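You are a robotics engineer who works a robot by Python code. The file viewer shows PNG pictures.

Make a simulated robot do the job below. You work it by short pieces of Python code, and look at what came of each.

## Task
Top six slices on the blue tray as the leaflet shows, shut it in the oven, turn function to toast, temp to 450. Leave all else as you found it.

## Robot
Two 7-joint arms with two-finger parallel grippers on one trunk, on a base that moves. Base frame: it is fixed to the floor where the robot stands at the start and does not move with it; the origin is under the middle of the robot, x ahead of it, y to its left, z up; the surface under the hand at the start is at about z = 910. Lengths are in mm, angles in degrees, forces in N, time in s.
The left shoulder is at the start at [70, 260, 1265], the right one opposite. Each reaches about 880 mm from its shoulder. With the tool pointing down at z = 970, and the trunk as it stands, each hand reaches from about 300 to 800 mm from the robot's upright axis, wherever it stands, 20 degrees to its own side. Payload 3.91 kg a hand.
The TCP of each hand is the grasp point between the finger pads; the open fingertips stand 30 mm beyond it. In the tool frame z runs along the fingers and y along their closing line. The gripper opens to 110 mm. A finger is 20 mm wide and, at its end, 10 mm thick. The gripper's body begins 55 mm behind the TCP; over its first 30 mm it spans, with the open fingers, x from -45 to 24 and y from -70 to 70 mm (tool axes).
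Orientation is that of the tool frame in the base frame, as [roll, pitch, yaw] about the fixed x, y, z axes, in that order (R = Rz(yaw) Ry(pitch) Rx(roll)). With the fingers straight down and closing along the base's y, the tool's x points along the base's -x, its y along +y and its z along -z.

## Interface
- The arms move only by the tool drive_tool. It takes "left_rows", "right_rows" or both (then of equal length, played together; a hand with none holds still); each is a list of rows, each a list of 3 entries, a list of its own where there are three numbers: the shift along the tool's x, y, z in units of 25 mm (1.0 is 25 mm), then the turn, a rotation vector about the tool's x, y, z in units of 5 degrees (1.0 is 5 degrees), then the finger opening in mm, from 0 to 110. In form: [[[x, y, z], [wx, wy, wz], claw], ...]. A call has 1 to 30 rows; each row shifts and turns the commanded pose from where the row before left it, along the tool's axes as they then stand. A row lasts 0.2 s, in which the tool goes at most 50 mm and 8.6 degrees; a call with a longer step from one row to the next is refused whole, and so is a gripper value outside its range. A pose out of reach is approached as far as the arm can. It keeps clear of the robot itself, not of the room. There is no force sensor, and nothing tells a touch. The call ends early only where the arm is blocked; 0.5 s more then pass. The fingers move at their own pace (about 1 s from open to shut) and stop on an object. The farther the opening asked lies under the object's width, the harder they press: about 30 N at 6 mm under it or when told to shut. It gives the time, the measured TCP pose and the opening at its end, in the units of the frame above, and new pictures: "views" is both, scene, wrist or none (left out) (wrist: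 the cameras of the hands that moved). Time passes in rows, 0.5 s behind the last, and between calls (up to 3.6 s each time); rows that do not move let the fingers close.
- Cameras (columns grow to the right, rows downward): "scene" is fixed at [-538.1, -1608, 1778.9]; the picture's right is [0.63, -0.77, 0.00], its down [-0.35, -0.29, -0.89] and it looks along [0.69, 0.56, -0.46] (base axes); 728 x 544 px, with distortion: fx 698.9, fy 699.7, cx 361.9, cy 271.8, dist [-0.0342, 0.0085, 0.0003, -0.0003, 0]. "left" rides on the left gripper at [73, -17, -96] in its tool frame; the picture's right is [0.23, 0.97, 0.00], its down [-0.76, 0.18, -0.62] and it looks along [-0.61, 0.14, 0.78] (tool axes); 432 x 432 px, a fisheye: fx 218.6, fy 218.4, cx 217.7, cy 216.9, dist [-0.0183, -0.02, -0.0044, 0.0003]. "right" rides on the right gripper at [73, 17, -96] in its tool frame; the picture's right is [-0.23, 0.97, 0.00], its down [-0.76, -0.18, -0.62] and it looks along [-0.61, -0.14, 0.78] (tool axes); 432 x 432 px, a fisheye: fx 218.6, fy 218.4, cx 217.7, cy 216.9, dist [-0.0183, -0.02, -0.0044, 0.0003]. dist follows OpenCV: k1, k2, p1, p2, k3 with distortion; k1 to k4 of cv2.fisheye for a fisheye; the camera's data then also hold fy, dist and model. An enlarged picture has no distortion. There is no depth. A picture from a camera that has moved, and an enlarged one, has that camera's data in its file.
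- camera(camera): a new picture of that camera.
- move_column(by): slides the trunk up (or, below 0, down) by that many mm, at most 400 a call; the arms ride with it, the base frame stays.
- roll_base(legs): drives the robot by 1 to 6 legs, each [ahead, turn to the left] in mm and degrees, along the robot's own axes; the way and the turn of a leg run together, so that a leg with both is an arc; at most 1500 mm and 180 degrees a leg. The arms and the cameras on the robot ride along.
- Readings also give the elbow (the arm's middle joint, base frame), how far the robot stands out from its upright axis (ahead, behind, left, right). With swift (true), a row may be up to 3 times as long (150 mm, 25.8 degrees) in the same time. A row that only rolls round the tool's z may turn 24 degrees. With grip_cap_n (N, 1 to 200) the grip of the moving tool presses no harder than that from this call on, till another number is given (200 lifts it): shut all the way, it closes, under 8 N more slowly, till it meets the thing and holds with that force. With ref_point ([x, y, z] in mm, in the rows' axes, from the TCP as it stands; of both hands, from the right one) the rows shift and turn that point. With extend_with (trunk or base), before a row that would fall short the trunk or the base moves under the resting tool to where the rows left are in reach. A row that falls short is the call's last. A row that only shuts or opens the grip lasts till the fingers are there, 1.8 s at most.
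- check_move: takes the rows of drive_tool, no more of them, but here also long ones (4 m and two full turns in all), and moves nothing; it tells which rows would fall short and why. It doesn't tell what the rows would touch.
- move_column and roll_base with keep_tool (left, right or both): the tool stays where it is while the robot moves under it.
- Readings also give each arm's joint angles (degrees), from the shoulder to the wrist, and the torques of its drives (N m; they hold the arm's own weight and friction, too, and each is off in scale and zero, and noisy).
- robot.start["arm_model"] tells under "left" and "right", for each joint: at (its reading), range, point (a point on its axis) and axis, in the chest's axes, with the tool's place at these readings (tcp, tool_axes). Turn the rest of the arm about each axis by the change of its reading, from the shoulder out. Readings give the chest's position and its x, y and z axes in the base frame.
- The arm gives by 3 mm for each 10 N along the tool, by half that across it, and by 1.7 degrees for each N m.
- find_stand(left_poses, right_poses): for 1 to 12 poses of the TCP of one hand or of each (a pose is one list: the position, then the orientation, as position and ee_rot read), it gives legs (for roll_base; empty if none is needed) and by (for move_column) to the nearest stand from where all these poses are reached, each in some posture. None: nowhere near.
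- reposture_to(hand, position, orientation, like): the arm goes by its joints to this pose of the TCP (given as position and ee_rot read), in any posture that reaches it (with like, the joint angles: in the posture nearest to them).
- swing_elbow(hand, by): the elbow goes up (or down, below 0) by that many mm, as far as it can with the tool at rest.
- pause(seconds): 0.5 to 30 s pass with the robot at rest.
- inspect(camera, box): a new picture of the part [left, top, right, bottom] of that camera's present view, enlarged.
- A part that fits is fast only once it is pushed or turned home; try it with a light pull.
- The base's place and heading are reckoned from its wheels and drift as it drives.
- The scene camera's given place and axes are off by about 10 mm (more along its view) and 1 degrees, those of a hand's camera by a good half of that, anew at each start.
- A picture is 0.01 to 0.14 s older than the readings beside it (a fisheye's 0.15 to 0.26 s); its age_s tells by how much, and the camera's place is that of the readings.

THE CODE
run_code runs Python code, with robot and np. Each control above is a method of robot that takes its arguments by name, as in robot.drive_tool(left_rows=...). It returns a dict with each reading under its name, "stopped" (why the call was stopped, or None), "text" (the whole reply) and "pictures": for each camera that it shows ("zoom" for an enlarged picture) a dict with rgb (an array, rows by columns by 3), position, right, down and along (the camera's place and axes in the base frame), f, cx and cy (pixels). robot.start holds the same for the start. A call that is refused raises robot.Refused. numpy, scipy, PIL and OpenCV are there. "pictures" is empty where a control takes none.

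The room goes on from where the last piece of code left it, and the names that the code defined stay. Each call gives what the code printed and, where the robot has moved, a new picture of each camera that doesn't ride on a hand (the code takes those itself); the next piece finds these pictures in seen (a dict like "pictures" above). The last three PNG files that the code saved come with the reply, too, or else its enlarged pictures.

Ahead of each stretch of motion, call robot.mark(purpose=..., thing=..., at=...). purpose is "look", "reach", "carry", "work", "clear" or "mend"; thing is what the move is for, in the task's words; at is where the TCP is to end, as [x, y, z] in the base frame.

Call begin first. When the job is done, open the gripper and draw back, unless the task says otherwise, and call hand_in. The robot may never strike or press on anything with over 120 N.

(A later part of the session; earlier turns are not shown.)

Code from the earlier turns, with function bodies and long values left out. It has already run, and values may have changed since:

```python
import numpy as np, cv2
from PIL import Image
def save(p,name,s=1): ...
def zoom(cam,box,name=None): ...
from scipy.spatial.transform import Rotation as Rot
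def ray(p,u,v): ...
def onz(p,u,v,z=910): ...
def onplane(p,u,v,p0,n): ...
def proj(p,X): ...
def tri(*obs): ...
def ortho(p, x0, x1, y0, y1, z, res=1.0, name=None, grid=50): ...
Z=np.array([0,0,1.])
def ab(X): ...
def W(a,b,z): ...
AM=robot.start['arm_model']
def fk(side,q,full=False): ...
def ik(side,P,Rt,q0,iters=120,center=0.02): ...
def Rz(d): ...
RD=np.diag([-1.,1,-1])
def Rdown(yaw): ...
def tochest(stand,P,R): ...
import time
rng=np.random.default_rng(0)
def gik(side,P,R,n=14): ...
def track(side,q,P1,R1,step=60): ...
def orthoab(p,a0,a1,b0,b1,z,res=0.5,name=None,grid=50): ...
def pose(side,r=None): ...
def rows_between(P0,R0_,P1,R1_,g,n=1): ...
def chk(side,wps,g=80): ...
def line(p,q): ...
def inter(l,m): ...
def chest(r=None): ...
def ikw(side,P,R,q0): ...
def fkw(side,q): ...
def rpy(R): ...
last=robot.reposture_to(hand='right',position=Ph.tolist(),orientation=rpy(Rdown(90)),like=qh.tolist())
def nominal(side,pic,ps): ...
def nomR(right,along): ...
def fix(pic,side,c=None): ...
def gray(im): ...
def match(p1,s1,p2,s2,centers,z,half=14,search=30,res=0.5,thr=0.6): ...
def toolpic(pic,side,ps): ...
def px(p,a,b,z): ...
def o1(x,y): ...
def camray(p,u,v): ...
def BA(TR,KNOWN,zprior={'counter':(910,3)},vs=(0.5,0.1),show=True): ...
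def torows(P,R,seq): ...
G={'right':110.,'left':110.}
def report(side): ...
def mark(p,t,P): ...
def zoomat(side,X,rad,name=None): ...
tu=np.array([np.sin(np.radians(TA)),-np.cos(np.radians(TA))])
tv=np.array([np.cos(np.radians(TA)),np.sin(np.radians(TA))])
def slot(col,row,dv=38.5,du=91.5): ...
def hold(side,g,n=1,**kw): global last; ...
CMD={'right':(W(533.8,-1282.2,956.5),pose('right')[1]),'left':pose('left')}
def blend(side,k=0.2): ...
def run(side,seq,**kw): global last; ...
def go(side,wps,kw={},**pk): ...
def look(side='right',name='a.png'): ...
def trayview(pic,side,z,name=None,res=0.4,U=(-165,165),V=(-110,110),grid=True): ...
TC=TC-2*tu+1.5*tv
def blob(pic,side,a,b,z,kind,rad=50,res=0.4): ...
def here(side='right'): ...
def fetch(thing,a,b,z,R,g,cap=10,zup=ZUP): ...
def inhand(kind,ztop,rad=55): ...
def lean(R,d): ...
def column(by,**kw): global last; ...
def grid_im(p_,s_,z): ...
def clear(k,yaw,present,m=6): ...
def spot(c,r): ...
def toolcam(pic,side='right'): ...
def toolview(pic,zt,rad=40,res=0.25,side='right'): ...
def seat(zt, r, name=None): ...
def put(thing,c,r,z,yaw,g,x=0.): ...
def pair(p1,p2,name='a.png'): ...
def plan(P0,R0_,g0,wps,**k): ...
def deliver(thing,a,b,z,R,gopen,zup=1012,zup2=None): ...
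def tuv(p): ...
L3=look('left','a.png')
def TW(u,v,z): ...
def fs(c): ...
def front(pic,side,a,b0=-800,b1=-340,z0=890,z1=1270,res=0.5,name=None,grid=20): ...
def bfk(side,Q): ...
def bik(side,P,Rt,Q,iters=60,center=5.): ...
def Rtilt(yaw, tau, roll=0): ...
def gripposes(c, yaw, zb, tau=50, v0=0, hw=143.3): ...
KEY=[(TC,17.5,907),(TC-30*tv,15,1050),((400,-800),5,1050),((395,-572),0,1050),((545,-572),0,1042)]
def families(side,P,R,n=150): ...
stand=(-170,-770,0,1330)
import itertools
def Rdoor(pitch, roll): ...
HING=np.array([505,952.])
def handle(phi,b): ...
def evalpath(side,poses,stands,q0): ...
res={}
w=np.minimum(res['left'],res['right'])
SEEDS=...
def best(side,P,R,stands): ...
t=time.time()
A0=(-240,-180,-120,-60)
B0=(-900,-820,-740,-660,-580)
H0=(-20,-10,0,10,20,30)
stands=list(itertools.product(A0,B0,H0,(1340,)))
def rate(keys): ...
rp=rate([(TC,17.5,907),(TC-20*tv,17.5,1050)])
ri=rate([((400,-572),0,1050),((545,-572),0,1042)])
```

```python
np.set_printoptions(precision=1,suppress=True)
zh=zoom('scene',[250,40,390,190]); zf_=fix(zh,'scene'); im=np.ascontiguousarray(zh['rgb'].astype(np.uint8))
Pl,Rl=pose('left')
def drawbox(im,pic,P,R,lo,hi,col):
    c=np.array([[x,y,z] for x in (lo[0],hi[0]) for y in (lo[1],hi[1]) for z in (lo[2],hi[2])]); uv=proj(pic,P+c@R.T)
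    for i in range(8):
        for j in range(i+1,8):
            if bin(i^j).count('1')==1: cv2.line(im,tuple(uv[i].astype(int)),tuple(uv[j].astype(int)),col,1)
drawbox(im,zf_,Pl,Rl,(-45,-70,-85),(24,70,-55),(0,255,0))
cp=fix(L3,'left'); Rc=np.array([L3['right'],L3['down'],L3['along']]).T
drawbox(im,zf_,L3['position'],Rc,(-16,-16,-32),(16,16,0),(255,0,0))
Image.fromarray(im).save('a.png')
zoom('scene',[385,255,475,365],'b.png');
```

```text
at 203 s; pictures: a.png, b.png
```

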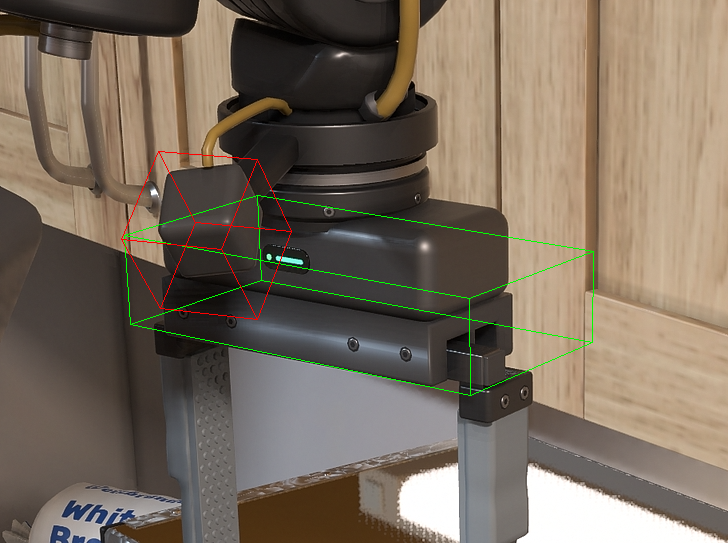

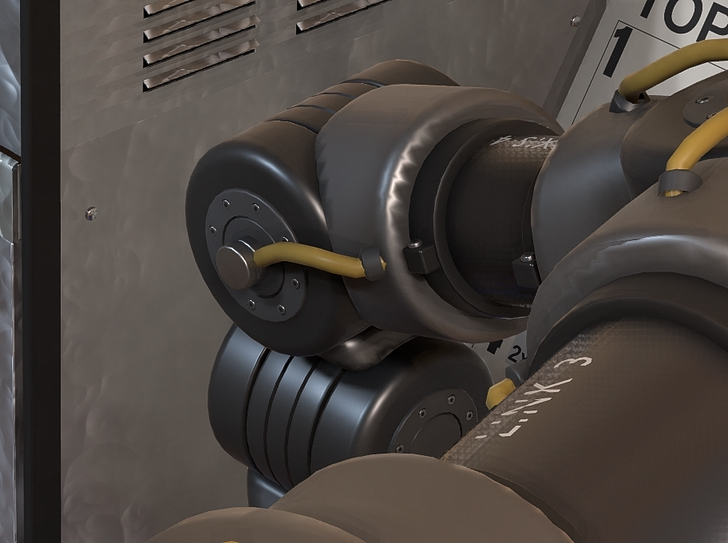

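```python
TAU=54
def interp_keys(keys,n=4):
    out=[keys[0]]
    for k0,k1 in zip(keys[:-1],keys[1:]):
        for s in np.arange(1,n+1)/n: out.append((np.array(k0[0])*(1-s)+np.array(k1[0])*s,k0[1]*(1-s)+k1[1]*s,k0[2]*(1-s)+k1[2]*s))
    return out
KEY=[(TC,17.5,907),(TC-10*tv,17.5,990),((425,-920),12,1052),((403,-760),4,1052),((403,-572),0,1052),((548,-572),0,1042)]
stands=list(itertools.product((-260,-230,-200),(-880,-840,-800),(0,5,10),(1250,1320,1390)))
def evalpath(side,poses,stands):
    _,Q=best(side,*poses[0],stands); ms=[]
    for j,(P,R) in enumerate(poses):
        pr=[tochest(s,P,R) for s in stands]
        Q,e,m,pts=bik(side,np.array([p[0] for p in pr]),np.array([p[1] for p in pr]),Q,iters=22)
        ms.append(np.where(e<2,m,-e))
    return np.array(ms).T,Q
res={s_:evalpath(s_,[gripposes(*k,tau=TAU)[s_] for k in interp_keys(KEY)],stands)[0] for s_ in('left','right')}
w=np.minimum(res['left'].min(1),res['right'].min(1))
np.set_printoptions(precision=0,suppress=True,linewidth=200)
for i in np.argsort(-w)[:8]: print(stands[i],round(w[i]),res['left'][i][::2],res['right'][i][::2])
```

```text
(-200, -840, 5, 1390) 14 [14. 17. 19. 24. 18. 26. 29. 31. 25. 40. 43.] [62. 66. 62. 46. 32. 31. 29. 23. 20. 19. 14.]
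(-200, -880, 10, 1390) 14 [14. 17. 19. 26. 23. 31. 33. 37. 32. 42. 44.] [66. 63. 56. 41. 28. 29. 23. 19. 19. 19. 15.]
(-200, -800, 0, 1390) 13 [14. 17. 19. 21. 14. 20. 26. 25. 15. 37. 39.] [56. 61. 64. 52. 37. 33. 34. 27. 20. 19. 13.]
(-230, -840, 5, 1390) 10 [10. 14. 16. 25. 23. 29. 35. 36. 37. 46. 47.] [55. 62. 65. 53. 39. 36. 34. 28. 20. 18. 10.]
(-230, -800, 0, 1390) 9 [10. 15. 17. 25. 19. 24. 31. 31. 31. 45. 46.] [44. 56. 61. 59. 44. 40. 40. 33. 20. 17.  9.]
(-230, -880, 10, 1390) 8 [ 8. 13. 16. 24. 27. 35. 39. 43. 41. 47. 45.] [62. 66. 63. 48. 34. 34. 29. 24. 19. 18. 11.]
(-200, -800, 5, 1390) 6 [ 6. 10. 13. 21. 17. 23. 30. 29. 28. 43. 41.] [63. 69. 64. 47. 33. 29. 25. 23. 21. 25. 21.]
(-200, -840, 10, 1390) 6 [ 6. 10. 12. 21. 22. 28. 34. 35. 34. 45. 42.] [69. 63. 57. 41. 28. 26. 23. 19. 18. 25. 22.]
at 203 s; pictures: none, as the robot has not moved
```

```python
np.set_printoptions(precision=1,suppress=True)
mark('clear','tomato half',CMD['right'][0]+[0,0,57])
column(57)
x,y,h=last['robot x, y, heading']; cur=ab([x,y,0]); h+=12.4; print(cur,h)
d=np.array([-200,-840])-cur[:2]; hb=np.degrees(np.arctan2(-d[1],-d[0]))
legs=[[0,round(hb-h,1)],[-round(float(np.linalg.norm(d))),0],[0,round(5-hb,1)]]; print(legs)
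mark('reach','oven door',W(130,-840,1548))
last=robot.roll_base(legs=legs); print(last['text'])
CMD={s_:pose(s_) for s_ in ('left','right')}
x,y,h=last['robot x, y, heading']; print(ab([x,y,0]),h+12.4)
L4=look('left','a.png'); R4=look('right','b.png')
```

```text
right t 204.4 ab [ 483.5 -974.4 1021.3] yaw 101.9 tz [-0. -0. -1.] grip 42.5 q [  90.    6. -114.   80.  -66.    4.   81.] stop None
[-284.7, -1028.5, 1392.6]
[  -60.8 -1063.2     0. ] 17.2
[[0, np.float64(-75.2)], [-263, 0], [0, np.float64(63.0)]]
time: 212.5
left_position: [-57.6, -854.7, 1549.8]
left_ee_rot: [-180.0, -0.1, 171.5]
left_grip_width: 109.7
left_joint angles: [169.9, -2.6, -114.4, 92.7, -41.9, 77.7, -155.8]
left_joint torques: [7.96, 8.93, 1.32, -10.43, 0.09, -0.05, -0.06]
left_elbow: [-187.4, -588.2, 1758.5]
right_position: [161.2, -932.8, 1021.2]
right_ee_rot: [179.9, 0.1, -103.8]
right_grip_width: 42.5
right_joint angles: [89.8, 5.7, -113.8, 80.5, -66.4, 3.7, 80.9]
right_joint torques: [23.4, 0.31, 6.98, -0.68, -0.07, 0.08, 0.01]
right_elbow: [39.0, -1114.1, 1379.0]
trunk travel left (down, up): [-903.0, 37.0]
robot x, y, heading: [-362.0, -778.2, -8.8]
stands out: [601.0, 284.0, 323.0, 345.0]
chest position: [-364.1, -778.9, 1392.1]
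chest axes: [[0.989, -0.148, -0.0002], [0.148, 0.989, 0.0004], [0.0001, -0.0004, 1.0]]
[-186.4 -837.8    0. ] 3.5999999999999996
at 213 s; pictures: scene, a.png, b.png
```

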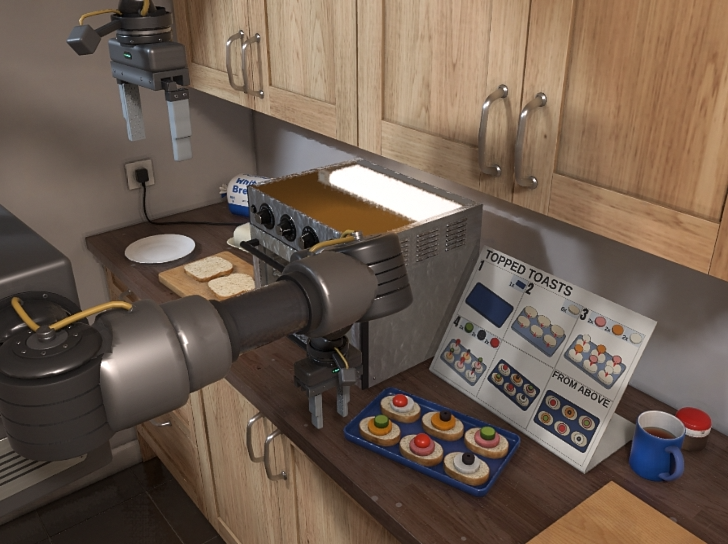

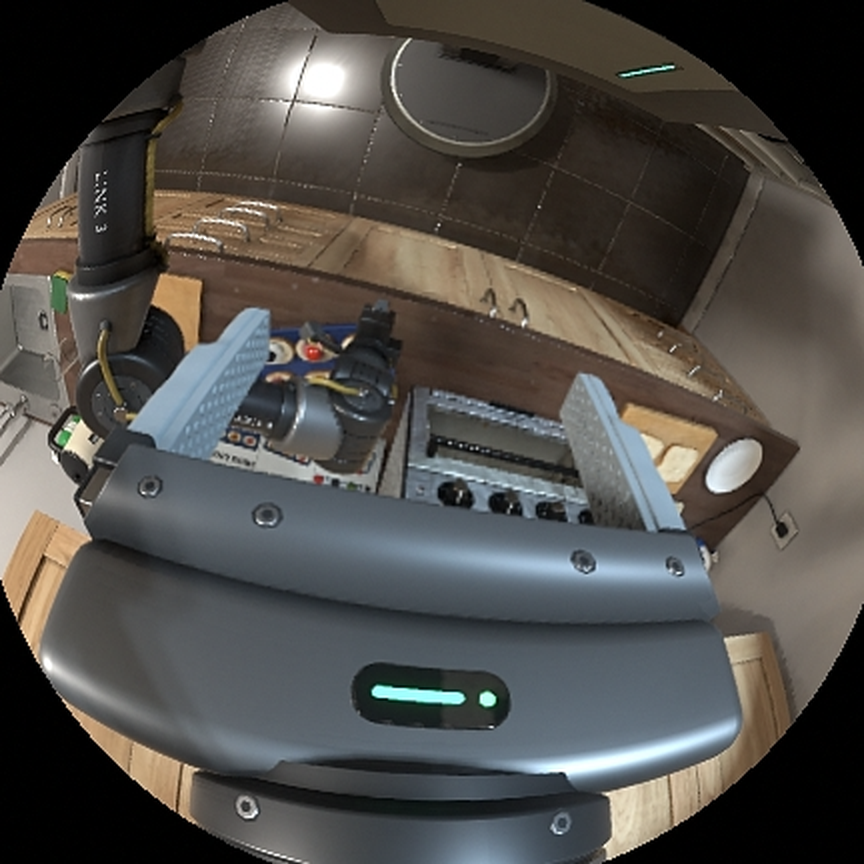

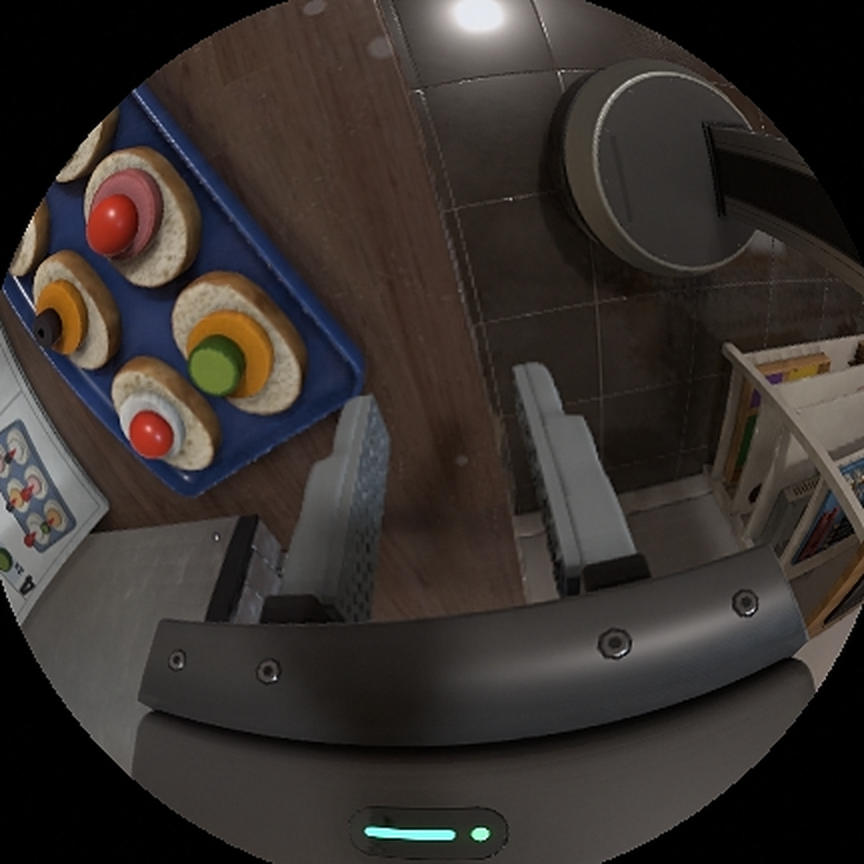

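```python
ZLo2=zoom('left',[195,185,305,270]); ZRt2=zoom('right',[0,40,200,260])
front(ZLo2,'left',501,name='a.png')
trayview(ZRt2,'right',923,'b.png',res=0.35)
zoom('scene',[335,380,530,505],'c.png');
```

```text
at 213 s; pictures: a.png, b.png, c.png
```

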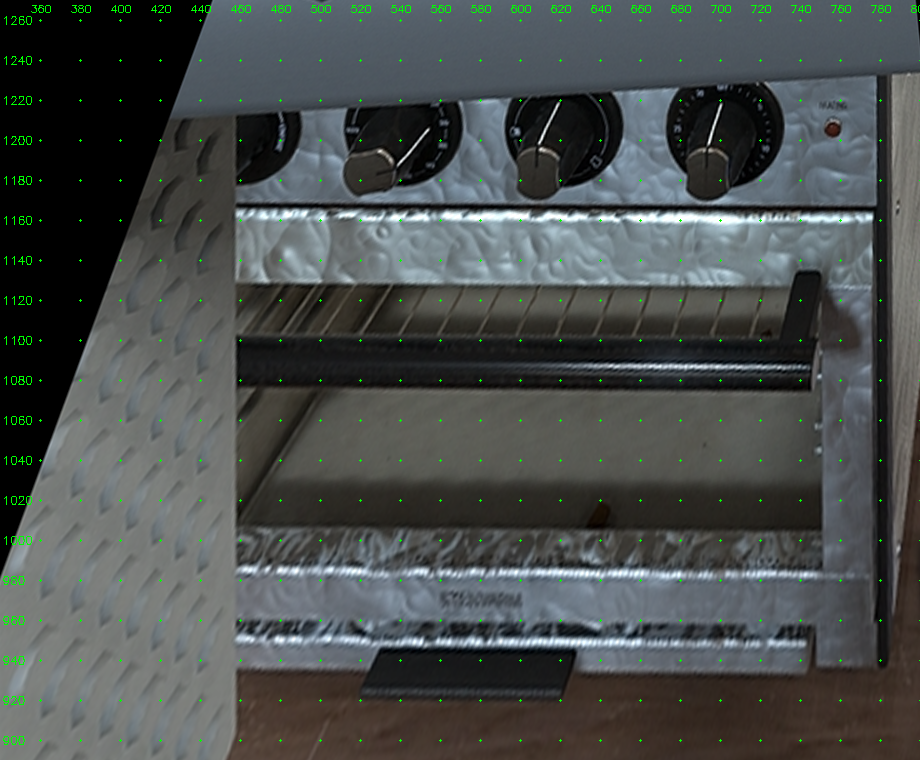

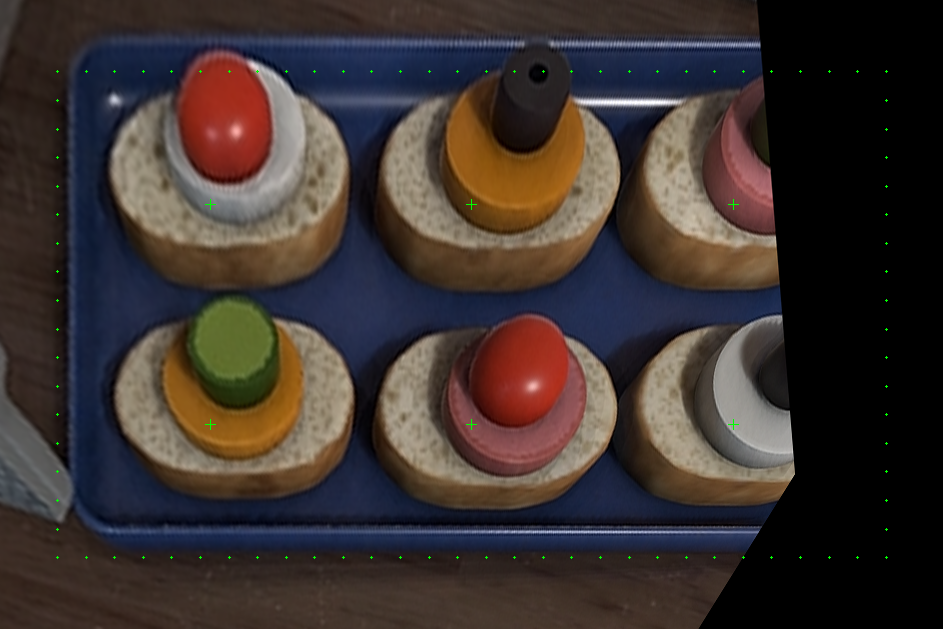

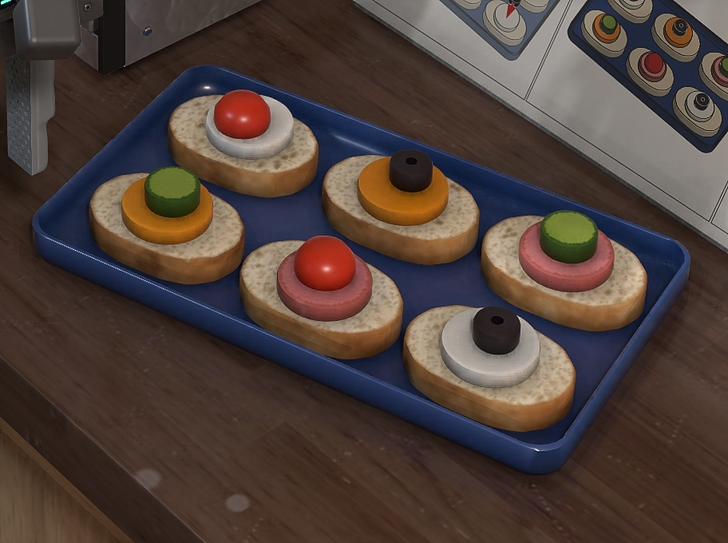

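```python
TC=TC+10.7*tv+5*tu; TA=17.2
tu=np.array([np.sin(np.radians(TA)),-np.cos(np.radians(TA))]); tv=np.array([np.cos(np.radians(TA)),np.sin(np.radians(TA))])
HING=np.array([512,952.])
np.set_printoptions(precision=0,suppress=True)
def famw(side,P,R,n=150):
    c,Rc=chest(); return [(m,q,ab(c+Rc@el)) for m,q,el in families(side,Rc.T@(P-c),Rc.T@R,n)]
for roll in (90,-90):
    for phi,pitch,back in ((0,20,85),(0,20,15),(45,15,15),(82,5,15)):
        R=Rdoor(pitch,roll); P=handle(phi,-570)-back*R[:,2]
        print(roll,phi,ab(R[:,0]*10),[(round(m),q,el) for m,q,el in famw('left',P,R)[:3]])
```

```text
90 0 [-0. 10. -0.] [(22, array([  73.,   47., -111.,  122.,   39.,  -68.,  -25.]), array([ 111., -302., 1298.])), (22, array([ 47.,  46., -75., 122.,  31., -66., -41.]), array([  59., -310., 1202.])), (22, array([ 24.,  33., -40., 122.,  19., -65., -60.]), array([   5., -377., 1100.]))]
90 0 [-0. 10. -0.] [(37, array([  76.,   42., -109.,  107.,   17.,  -60.,   -2.]), array([ 135., -322., 1309.])), (37, array([ 50.,  42., -73., 107.,  14., -58., -27.]), array([  85., -329., 1205.])), (36, array([ 26.,  24., -32., 108.,   7., -56., -59.]), array([  29., -421., 1087.]))]
90 45 [-0. 10. -0.] [(29, array([ 24.,  40., -72., 115.,  55., -43., -65.]), array([ -14., -347., 1114.])), (28, array([  4.,  26., -35., 116.,  29., -39., -76.]), array([ -97., -422., 1047.])), (21, array([ -5.,  -2.,  -0., 116.,  -4., -37., -91.]), array([-135., -587., 1013.]))]
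90 82 [-0. 10. -0.] [(45, array([ -2.,  22., -38.,  94.,  34.,  -4., -71.]), array([-135., -453., 1033.])), (24, array([ 15.,  32., -74.,  90.,  60., -14., -56.]), array([ -55., -393., 1069.])), (23, array([-10.,   0.,  -2.,  95.,  -2.,   0., -90.]), array([-174., -577., 1014.]))]
-90 0 [ -0. -10.  -0.] [(22, array([ 57.,  47., -90., 122.,  35., -67., 145.]), array([  80., -301., 1242.])), (22, array([ 33.,  40., -55., 122.,  25., -65., 129.]), array([  28., -338., 1145.])), (22, array([ 13.,  13., -16., 122.,   6., -64., 103.]), array([ -26., -489., 1039.]))]
-90 0 [ -0. -10.  -0.] [(37, array([ 33.,  33., -47., 107.,  10., -57., 134.]), array([  49., -373., 1129.])), (30, array([ 19.,   7., -11., 108.,   1., -55., 100.]), array([  10., -523., 1046.])), (12, array([  93.,   35., -135.,  107.,   16.,  -63., -160.]), array([ 173., -355., 1389.]))]
-90 45 [ -0. -10.  -0.] [(29, array([ 23.,  39., -70., 115.,  53., -43., 114.]), array([ -20., -349., 1110.])), (28, array([  4.,  25., -35., 116.,  29., -39., 104.]), array([ -98., -425., 1045.])), (19, array([ -5.,  -4.,   2., 116.,  -6., -37.,  88.]), array([-134., -601., 1013.]))]
-90 82 [ -0. -10.  -0.] [(46, array([ -2.,  23., -40.,  93.,  36.,  -4., 110.]), array([-131., -447., 1035.])), (25, array([-10.,   2.,  -5.,  95.,   2.,   0.,  92.]), array([-174., -564., 1015.])), (23, array([ 15.,  32., -76.,  90.,  61., -15., 125.]), array([ -51., -392., 1070.]))]
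at 213 s; pictures: none, as the robot has not moved
```

```python
qa=np.array(last['left_joint angles'])
for roll,q0 in ((90,[60,47,-92,122,35,-67,-33]),(-90,[45,45,-72,122,30,-66,137])):
    R=Rdoor(20,roll); P=handle(0,-570)-85*R[:,2]
    c,Rc=chest(); Q,e,m,_=bik('left',Rc.T@(P-c),Rc.T@R,np.array([q0],float),iters=12,center=0); qh=Q[0]; print(roll,qh,e,ab(P))
    for s in np.linspace(0,1,9):
        p,Rr,pts=fkw('left',qa+(qh-qa)*s); print('   ',ab(p),ab(pts[3]),ab(pts[5]),ab(Rr[:,2]*100))
print([ab(x) for x in fkw('right',np.array(last['right_joint angles']))[2][3:]])
```

```text
90 [ 59.  48. -93. 122.  35. -67. -33.] [0.] [ 392. -570. 1154.]
    [ 127. -846. 1548.] [ -55. -614. 1761.] [ 127. -847. 1738.] [   0.    0. -100.]
    [ 187. -870. 1504.] [  28. -568. 1734.] [ 188. -820. 1687.] [ -0. -26. -96.]
    [ 231. -900. 1471.] [ 100. -522. 1685.] [ 235. -791. 1627.] [ -2. -57. -82.]
    [ 272. -917. 1453.] [ 155. -477. 1616.] [ 269. -760. 1560.] [  1. -83. -56.]
    [ 319. -907. 1441.] [ 187. -435. 1536.] [ 288. -726. 1489.] [ 16. -95. -25.]
    [ 373. -861. 1414.] [ 194. -396. 1451.] [ 292. -689. 1416.] [ 42. -91.  -1.]
    [ 418. -782. 1356.] [ 177. -361. 1370.] [ 281. -651. 1345.] [ 72. -69.   6.]
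    [ 431. -679. 1265.] [ 138. -329. 1300.] [ 254. -610. 1278.] [ 93. -36.  -7.]
    [ 392. -570. 1154.] [  84. -301. 1248.] [ 214. -570. 1219.] [ 94.  -0. -34.]
-90 [ 44.  45. -72. 122.  30. -66. 137.] [0.] [ 392. -570. 1154.]
    [ 127. -846. 1548.] [ -55. -614. 1761.] [ 127. -847. 1738.] [   0.    0. -100.]
    [ 178. -880. 1499.] [  38. -570. 1729.] [ 186. -828. 1682.] [ -4. -27. -96.]
    [ 212. -918. 1469.] [ 117. -525. 1671.] [ 230. -805. 1621.] [-10. -59. -80.]
    [ 246. -941. 1460.] [ 174. -483. 1590.] [ 262. -777. 1556.] [ -8. -86. -50.]
    [ 296. -930. 1458.] [ 204. -442. 1498.] [ 281. -743. 1488.] [  8. -98. -16.]
    [ 359. -879. 1435.] [ 203. -405. 1402.] [ 288. -704. 1418.] [ 38. -92.   9.]
    [ 414. -792. 1374.] [ 175. -371. 1314.] [ 279. -661. 1347.] [ 71. -69.  14.]
    [ 432. -683. 1273.] [ 122. -340. 1242.] [ 254. -616. 1279.] [ 94. -35.  -3.]
    [ 392. -570. 1154.] [  54. -313. 1193.] [ 214. -570. 1219.] [ 94.  -0. -34.]
[array([  278., -1077.,  1378.]), array([ 353., -875., 1288.]), array([ 358., -875., 1210.]), array([ 358., -875., 1155.])]
at 213 s; pictures: none, as the robot has not moved
```

```python
np.set_printoptions(precision=1,suppress=True)
gp=gripposes(TC,TA,907,tau=TAU)
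Pg,Rg=gp['right']; Pw=Pg-70*Rg[:,2]+25*Z; print(ab(Pg),ab(Pw))
seq=plan(*CMD['right'],G['right'],[(W(400,-1020,1040),Rtilt(45,30),30),(Pw,Rg,30)])
rows=torows(*CMD['right'],seq); print(len(rows))
print(robot.check_move(right_rows=rows)['text'])
# whole carry from there
w=[(W(400,-1020,1040),Rtilt(45,30)),(Pw,Rg)]+[gripposes(*k,tau=TAU)['right'] for k in [(TC,TA,907),(TC-10*tv,TA,990),((432,-925),12,1052),((410,-765),4,1052),((410,-578),0,1052),((555,-578),0,1042)]]
print(chk('right',w)['text'])
```

```text
[  553.3 -1104.7   939.2] [  499.2 -1121.5  1005.4]
15
every row is in reach
every row is in reach
at 213 s; pictures: scene
```

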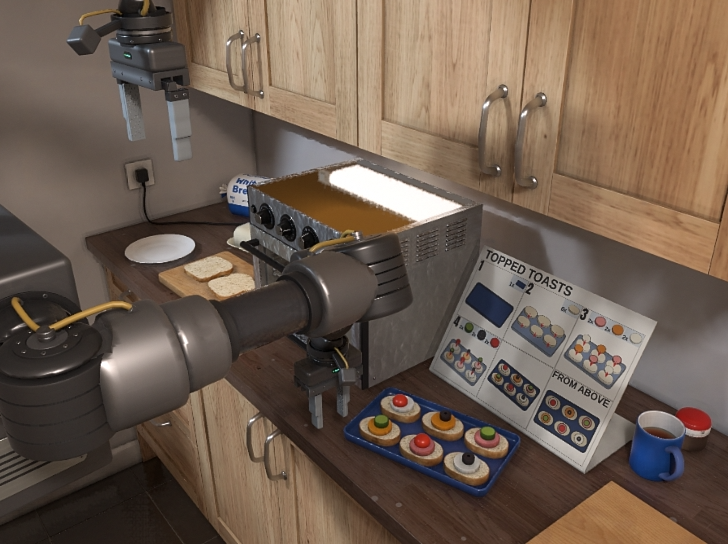

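```python
mark('reach','blue tray',Pw)
ok=go('right',[(W(400,-1020,1040),Rtilt(45,30),14),(Pw,Rg,14)],rad=70)
R5=look('right','b.png')
if ok:
    R=Rdoor(20,-90); P=handle(0,-575)-85*R[:,2]
    mark('reach','oven door handle',P)
    try:
        last=robot.reposture_to(hand='left',position=P.tolist(),orientation=rpy(R),like=[44,45,-72,122,30,-66,137])
        CMD['left']=(P,R); report('left'); blend('left')
    except robot.Refused as e: print('refused',e)
L5=look('left','a.png')
```

```text
right t 216.4 ab [  497.6 -1120.4  1003.8] yaw 17.1 tz [ 0.8  0.2 -0.6] grip 13.8 q [  66.   50. -101.   89.   -3.  -28.   91.] stop None
left t 222.2 ab [ 392.  -575.7 1152.6] yaw 90.1 tz [ 0.9  0.  -0.3] grip 109.7 q [ 40.  42. -67. 122.  32. -66. 131.] stop None
at 222 s; pictures: scene, b.png, a.png
```

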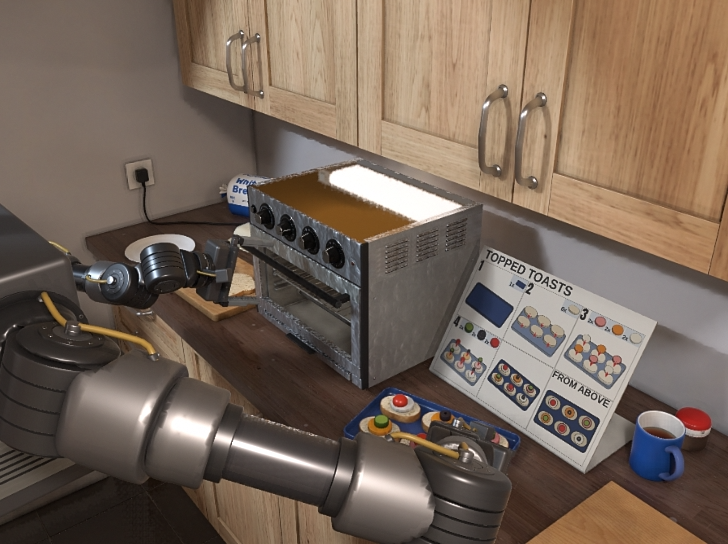

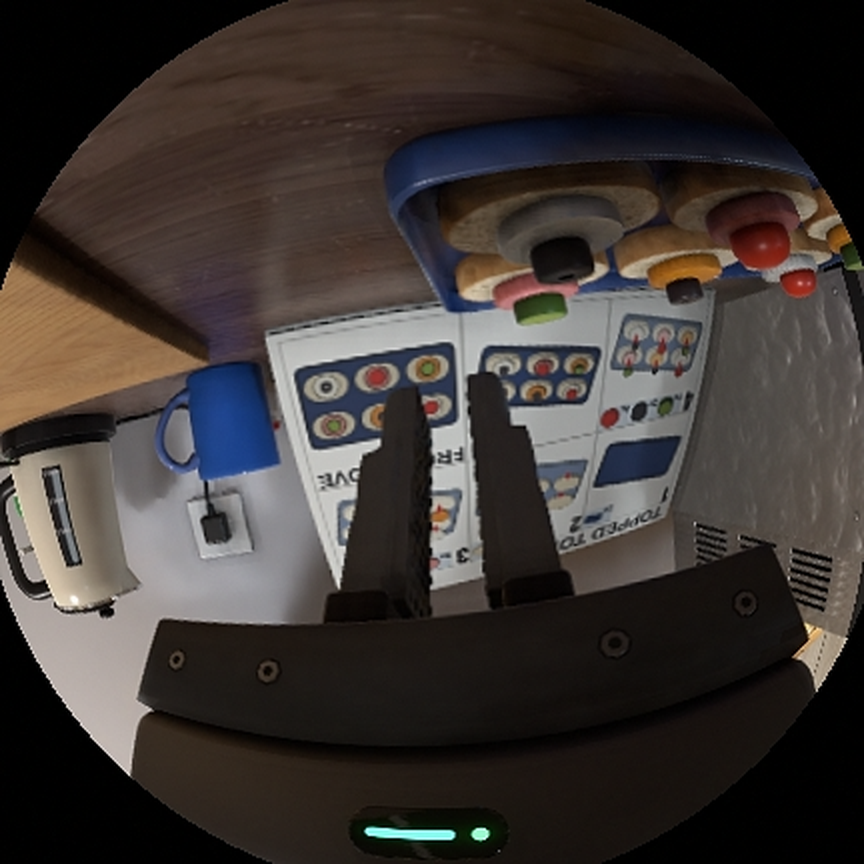

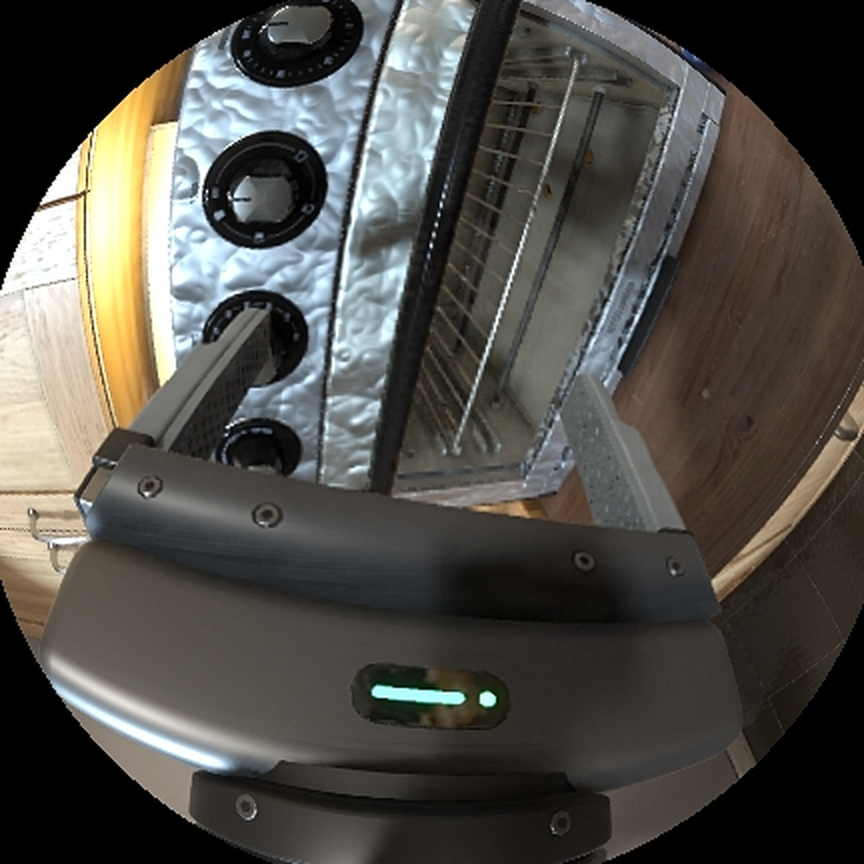

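```python
ZLo3=zoom('left',[80,0,370,270]); ZLo3b=zoom('left',[190,10,370,250],'c.png')
i1=front(ZLo3,'left',508,name='a.png'); i2=front(ZLo2,'left',508,name='b.png')
print(ab(fix(ZLo3,'left')['position']),ab(fix(ZLo2,'left')['position']))
```

```text
[ 302.4 -649.9 1196.5] [  52.9 -860.8 1649.3]
at 222 s; pictures: c.png, a.png, b.png
```

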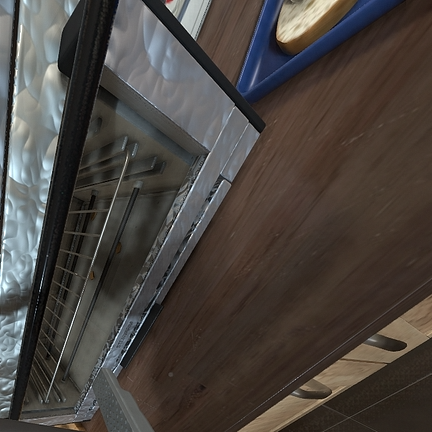

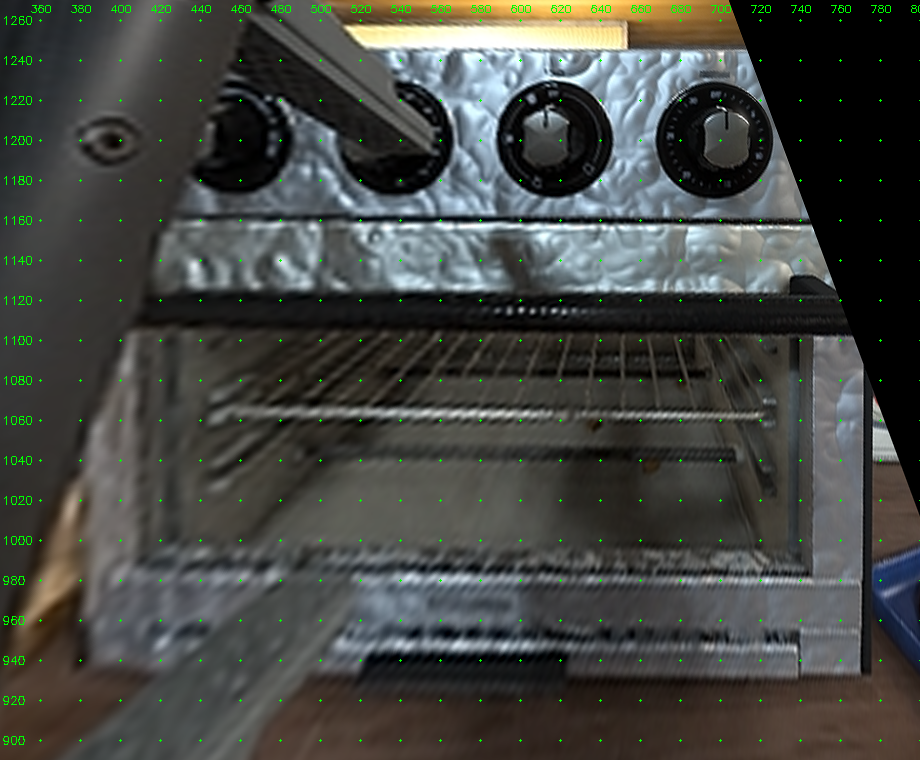

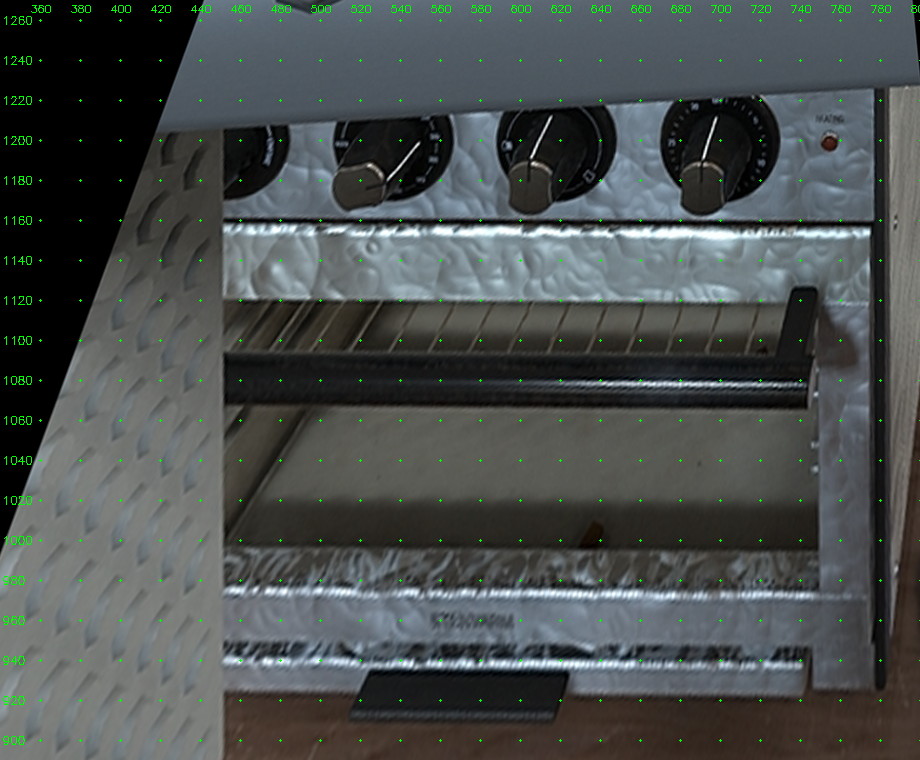

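```python
HING=np.array([518,954.]); HD=np.array([-40,172.])
def handle(phi,b):
    c,s=np.cos(np.radians(phi)),np.sin(np.radians(phi))
    return W(HING[0]+HD[0]*c-HD[1]*s,b,HING[1]+HD[1]*c+HD[0]*s)
def doorpose(phi,b=-575,back=15):
    R=Rdoor(20-15*phi/82,-90); return handle(phi,b)-back*R[:,2],R
print(chk('left',[doorpose(p) for p in (0,15,30,45,60,72,82)])['text'])
P,R=doorpose(0)
mark('reach','oven door handle',P)
seq=plan(*CMD['left'],110,[(P,R,40)],vmax=12); seq=[(p,r,40) for p,r,g in seq]; print(len(seq))
ok=run('left',seq)
look('left','a.png'); zoom('scene',[190,200,330,310],'b.png');
```

```text
every row is in reach
7
left t 224.1 ab [ 463.8 -577.2 1131.5] yaw 90.1 tz [ 0.9  0.  -0.3] grip 39.9 q [ 44.  38. -63. 106.  12. -58. 146.] stop None
at 224 s; pictures: scene, a.png, b.png
```

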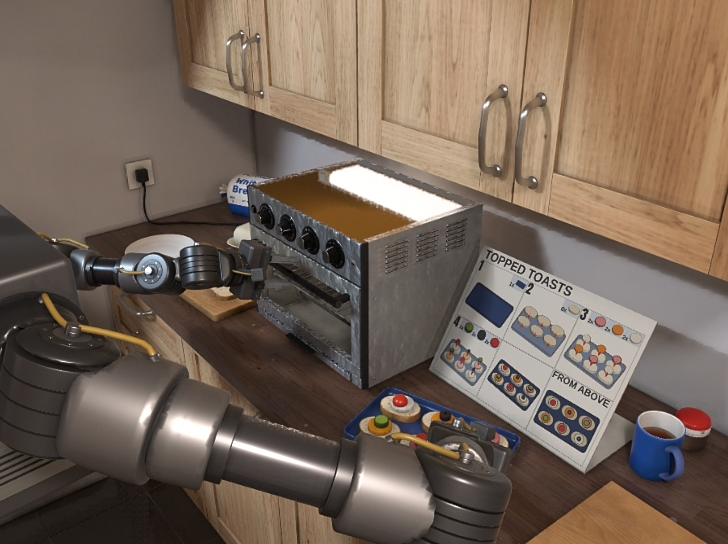

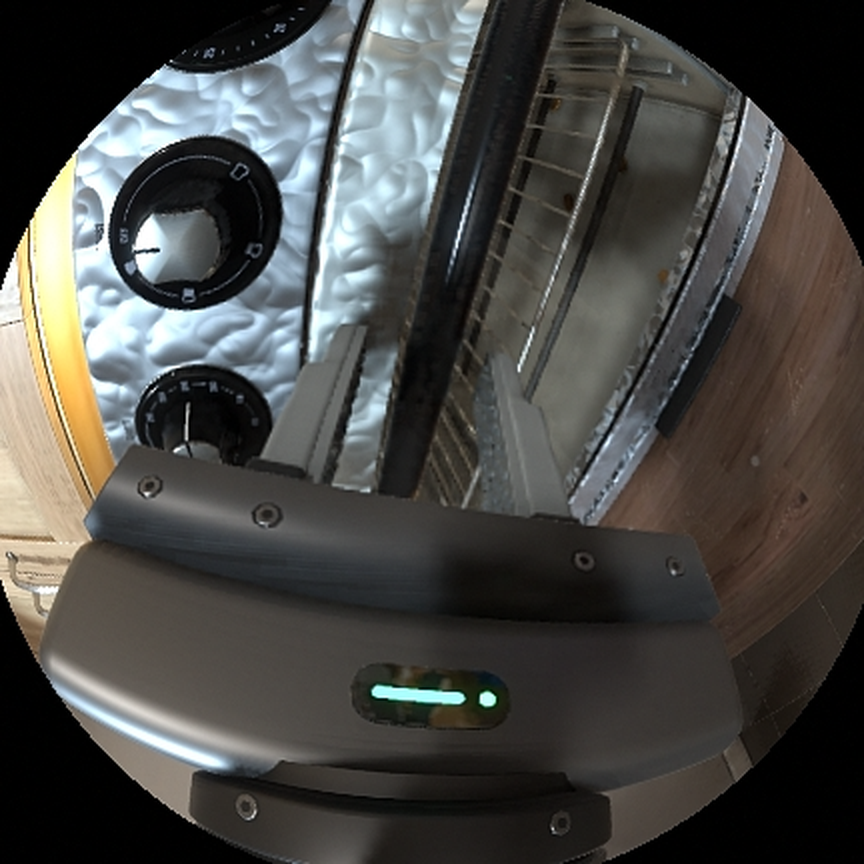

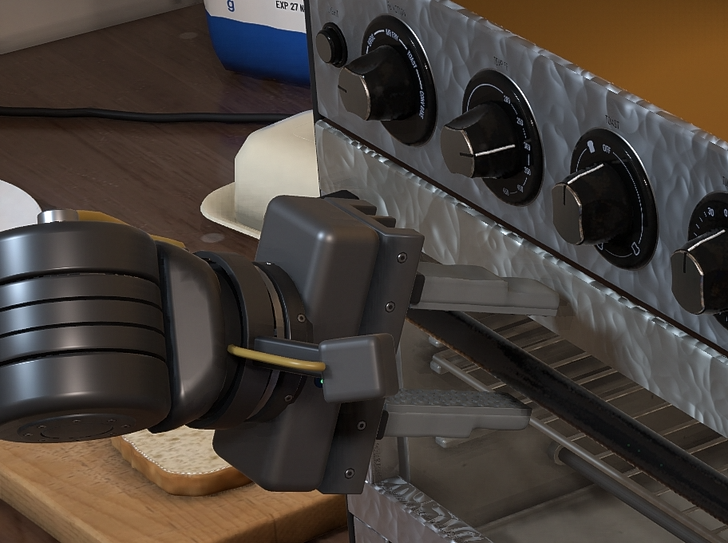

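```python
ZLo4=zoom('left',[50,0,390,270])
front(ZLo4,'left',513,name='a.png'); front(ZLo3,'left',513,name='b.png')
print(ab(fix(ZLo4,'left')['position']))
L6=look('left',None); f6=fix(L6,'left')
for (u1,u2,v) in ((440,509,200),(392,444,400)):
    o,d1=ray(f6,u1/2,v/2); _,d2=ray(f6,u2/2,v/2); o=ab(o); d1=ab(d1); d2=ab(d2)
    a1=np.arctan2(d1[2],d1[0]); a2=np.arctan2(d2[2],d2[0]); m=np.tan((a1+a2)/2)
    a=(1196.5+0.40*302.4-o[2]+m*o[0])/(m+0.40); z=o[2]+m*(a-o[0]); print(a,z,'dia',np.hypot(a-o[0],z-o[2])*abs(a1-a2))
```

```text
[ 373.5 -649.5 1175. ]
455.74759099589363 1135.1609636016426 dia 13.44447504994823
473.66871639387165 1127.9925134424514 dia 15.47837235174504
at 224 s; pictures: a.png, b.png
```

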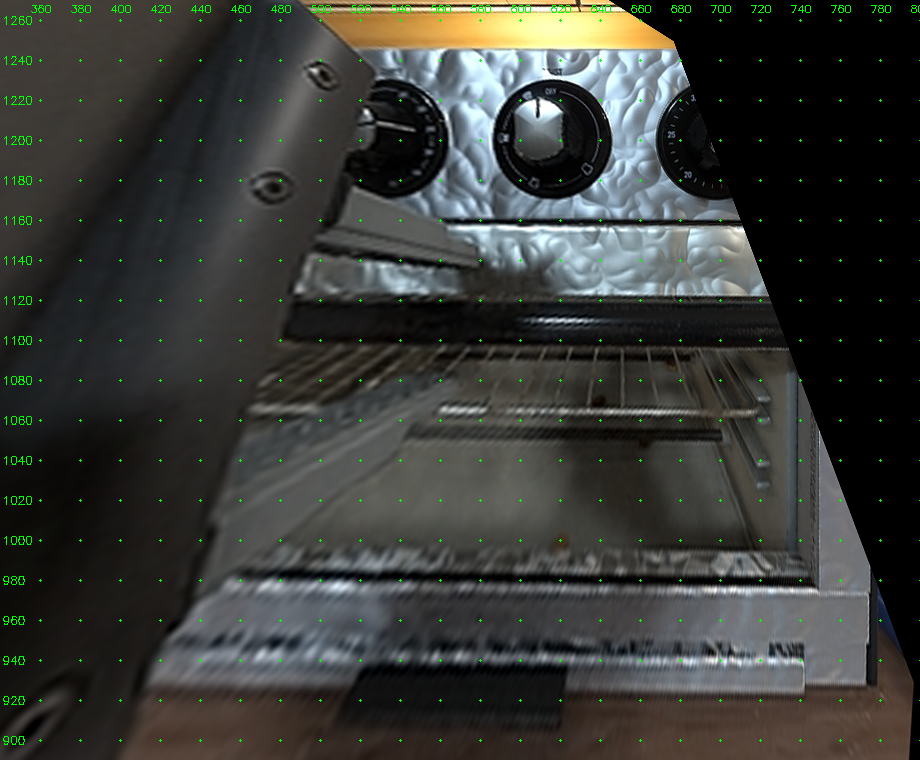

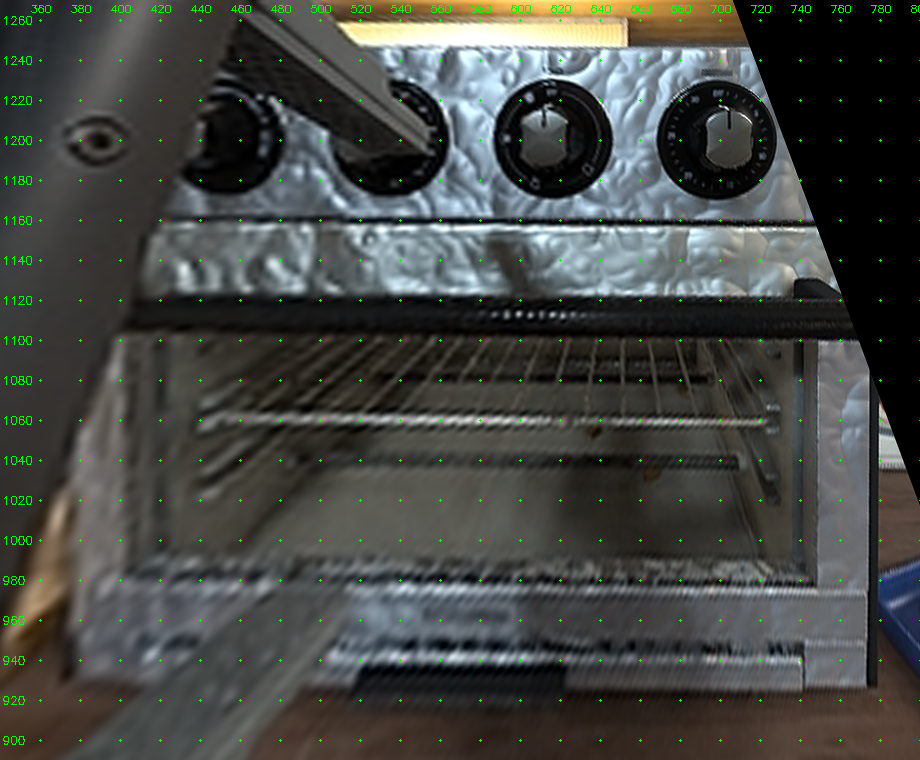

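```python
hold('left',0,grip_cap_n=20)
def door_seq(phis,b=-575,g=0): return [(*doorpose(p,b),g) for p in phis]
mark('work','oven door',doorpose(82)[0])
cmd0=None
def run_nb(side,seq,**kw):
    global last
    P,R=CMD[side]; rows=torows(P,R,seq); last=robot.drive_tool(**{side+'_rows':rows},**kw); G[side]=rows[-1][2]; CMD[side]=seq[-1][:2]
    report(side); e=ab(pose(side)[0]-seq[-1][0]); print('dev',e,'torq',last[side+'_joint torques']); return not last['stopped']
print(last['left_joint torques'])
ok=run_nb('left',door_seq([1,3,6,10,15,20,25,29,31,32]))
look('left','a.png'); zoom('scene',[170,200,390,400],'b.png');
```

```text
left t 225.9 ab [ 463.5 -577.4 1131. ] yaw 90.2 tz [ 0.9  0.  -0.3] grip 16.0 q [ 44.  38. -62. 107.  12. -58. 146.] stop None
[20.52, 6.34, 10.43, 8.16, 2.05, 0.56, 0.01]
left t 228.2 ab [ 378.1 -575.3 1084.4] yaw 89.7 tz [ 1.  -0.  -0.2] grip 16.1 q [ 32.  40. -74. 114.  52. -48. 119.] stop None
dev [-0.3 -0.3  2.1] torq [13.02, 8.62, 6.78, 5.78, 1.39, 0.04, 0.04]
at 228 s; pictures: scene, a.png, b.png
```

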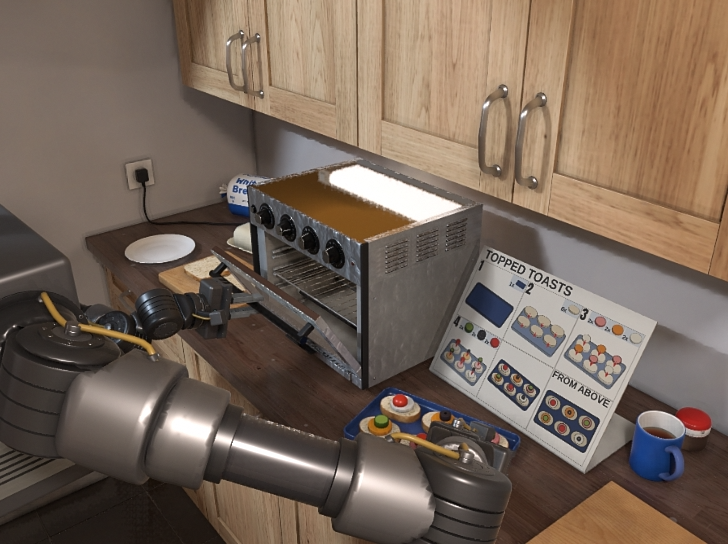

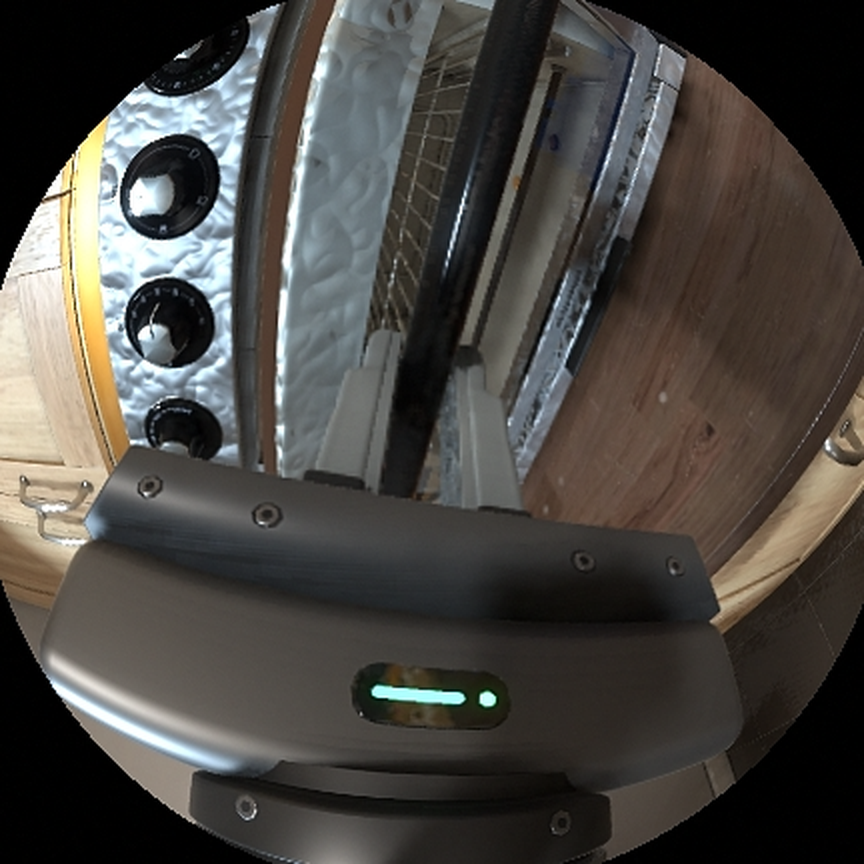

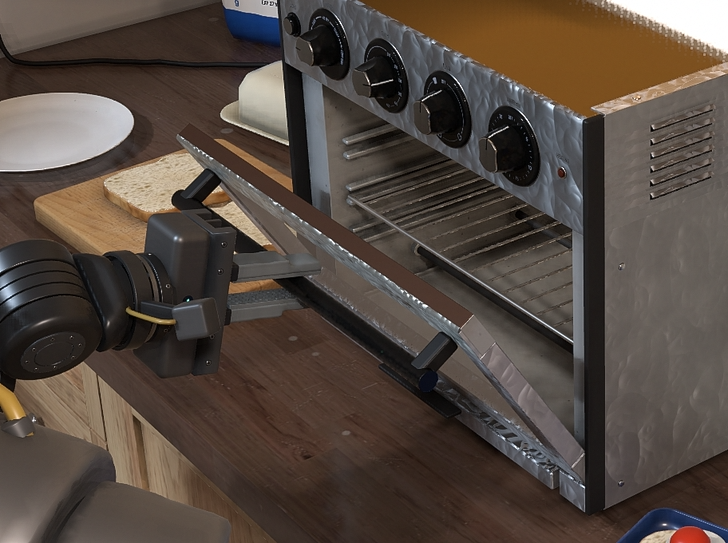

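```python
HING=np.array([515,953.]); HD=np.array([-37,173.])
ok=run_nb('left',door_seq([33,36,41,47,53,59,65,71,76,79.5,81.3,82]))
look('left','a.png'); zoom('scene',[150,230,390,420],'b.png');
```

```text
left t 230.9 ab [ 326.1 -574.5  941.9] yaw 89.7 tz [ 1.  -0.  -0.1] grip 16.1 q [ 18.  32. -78.  90.  62. -16. 125.] stop None
dev [2.5 0.5 0.2] torq [7.5, 5.87, 3.65, 7.48, 1.38, 0.38, -0.09]
at 231 s; pictures: scene, a.png, b.png
```

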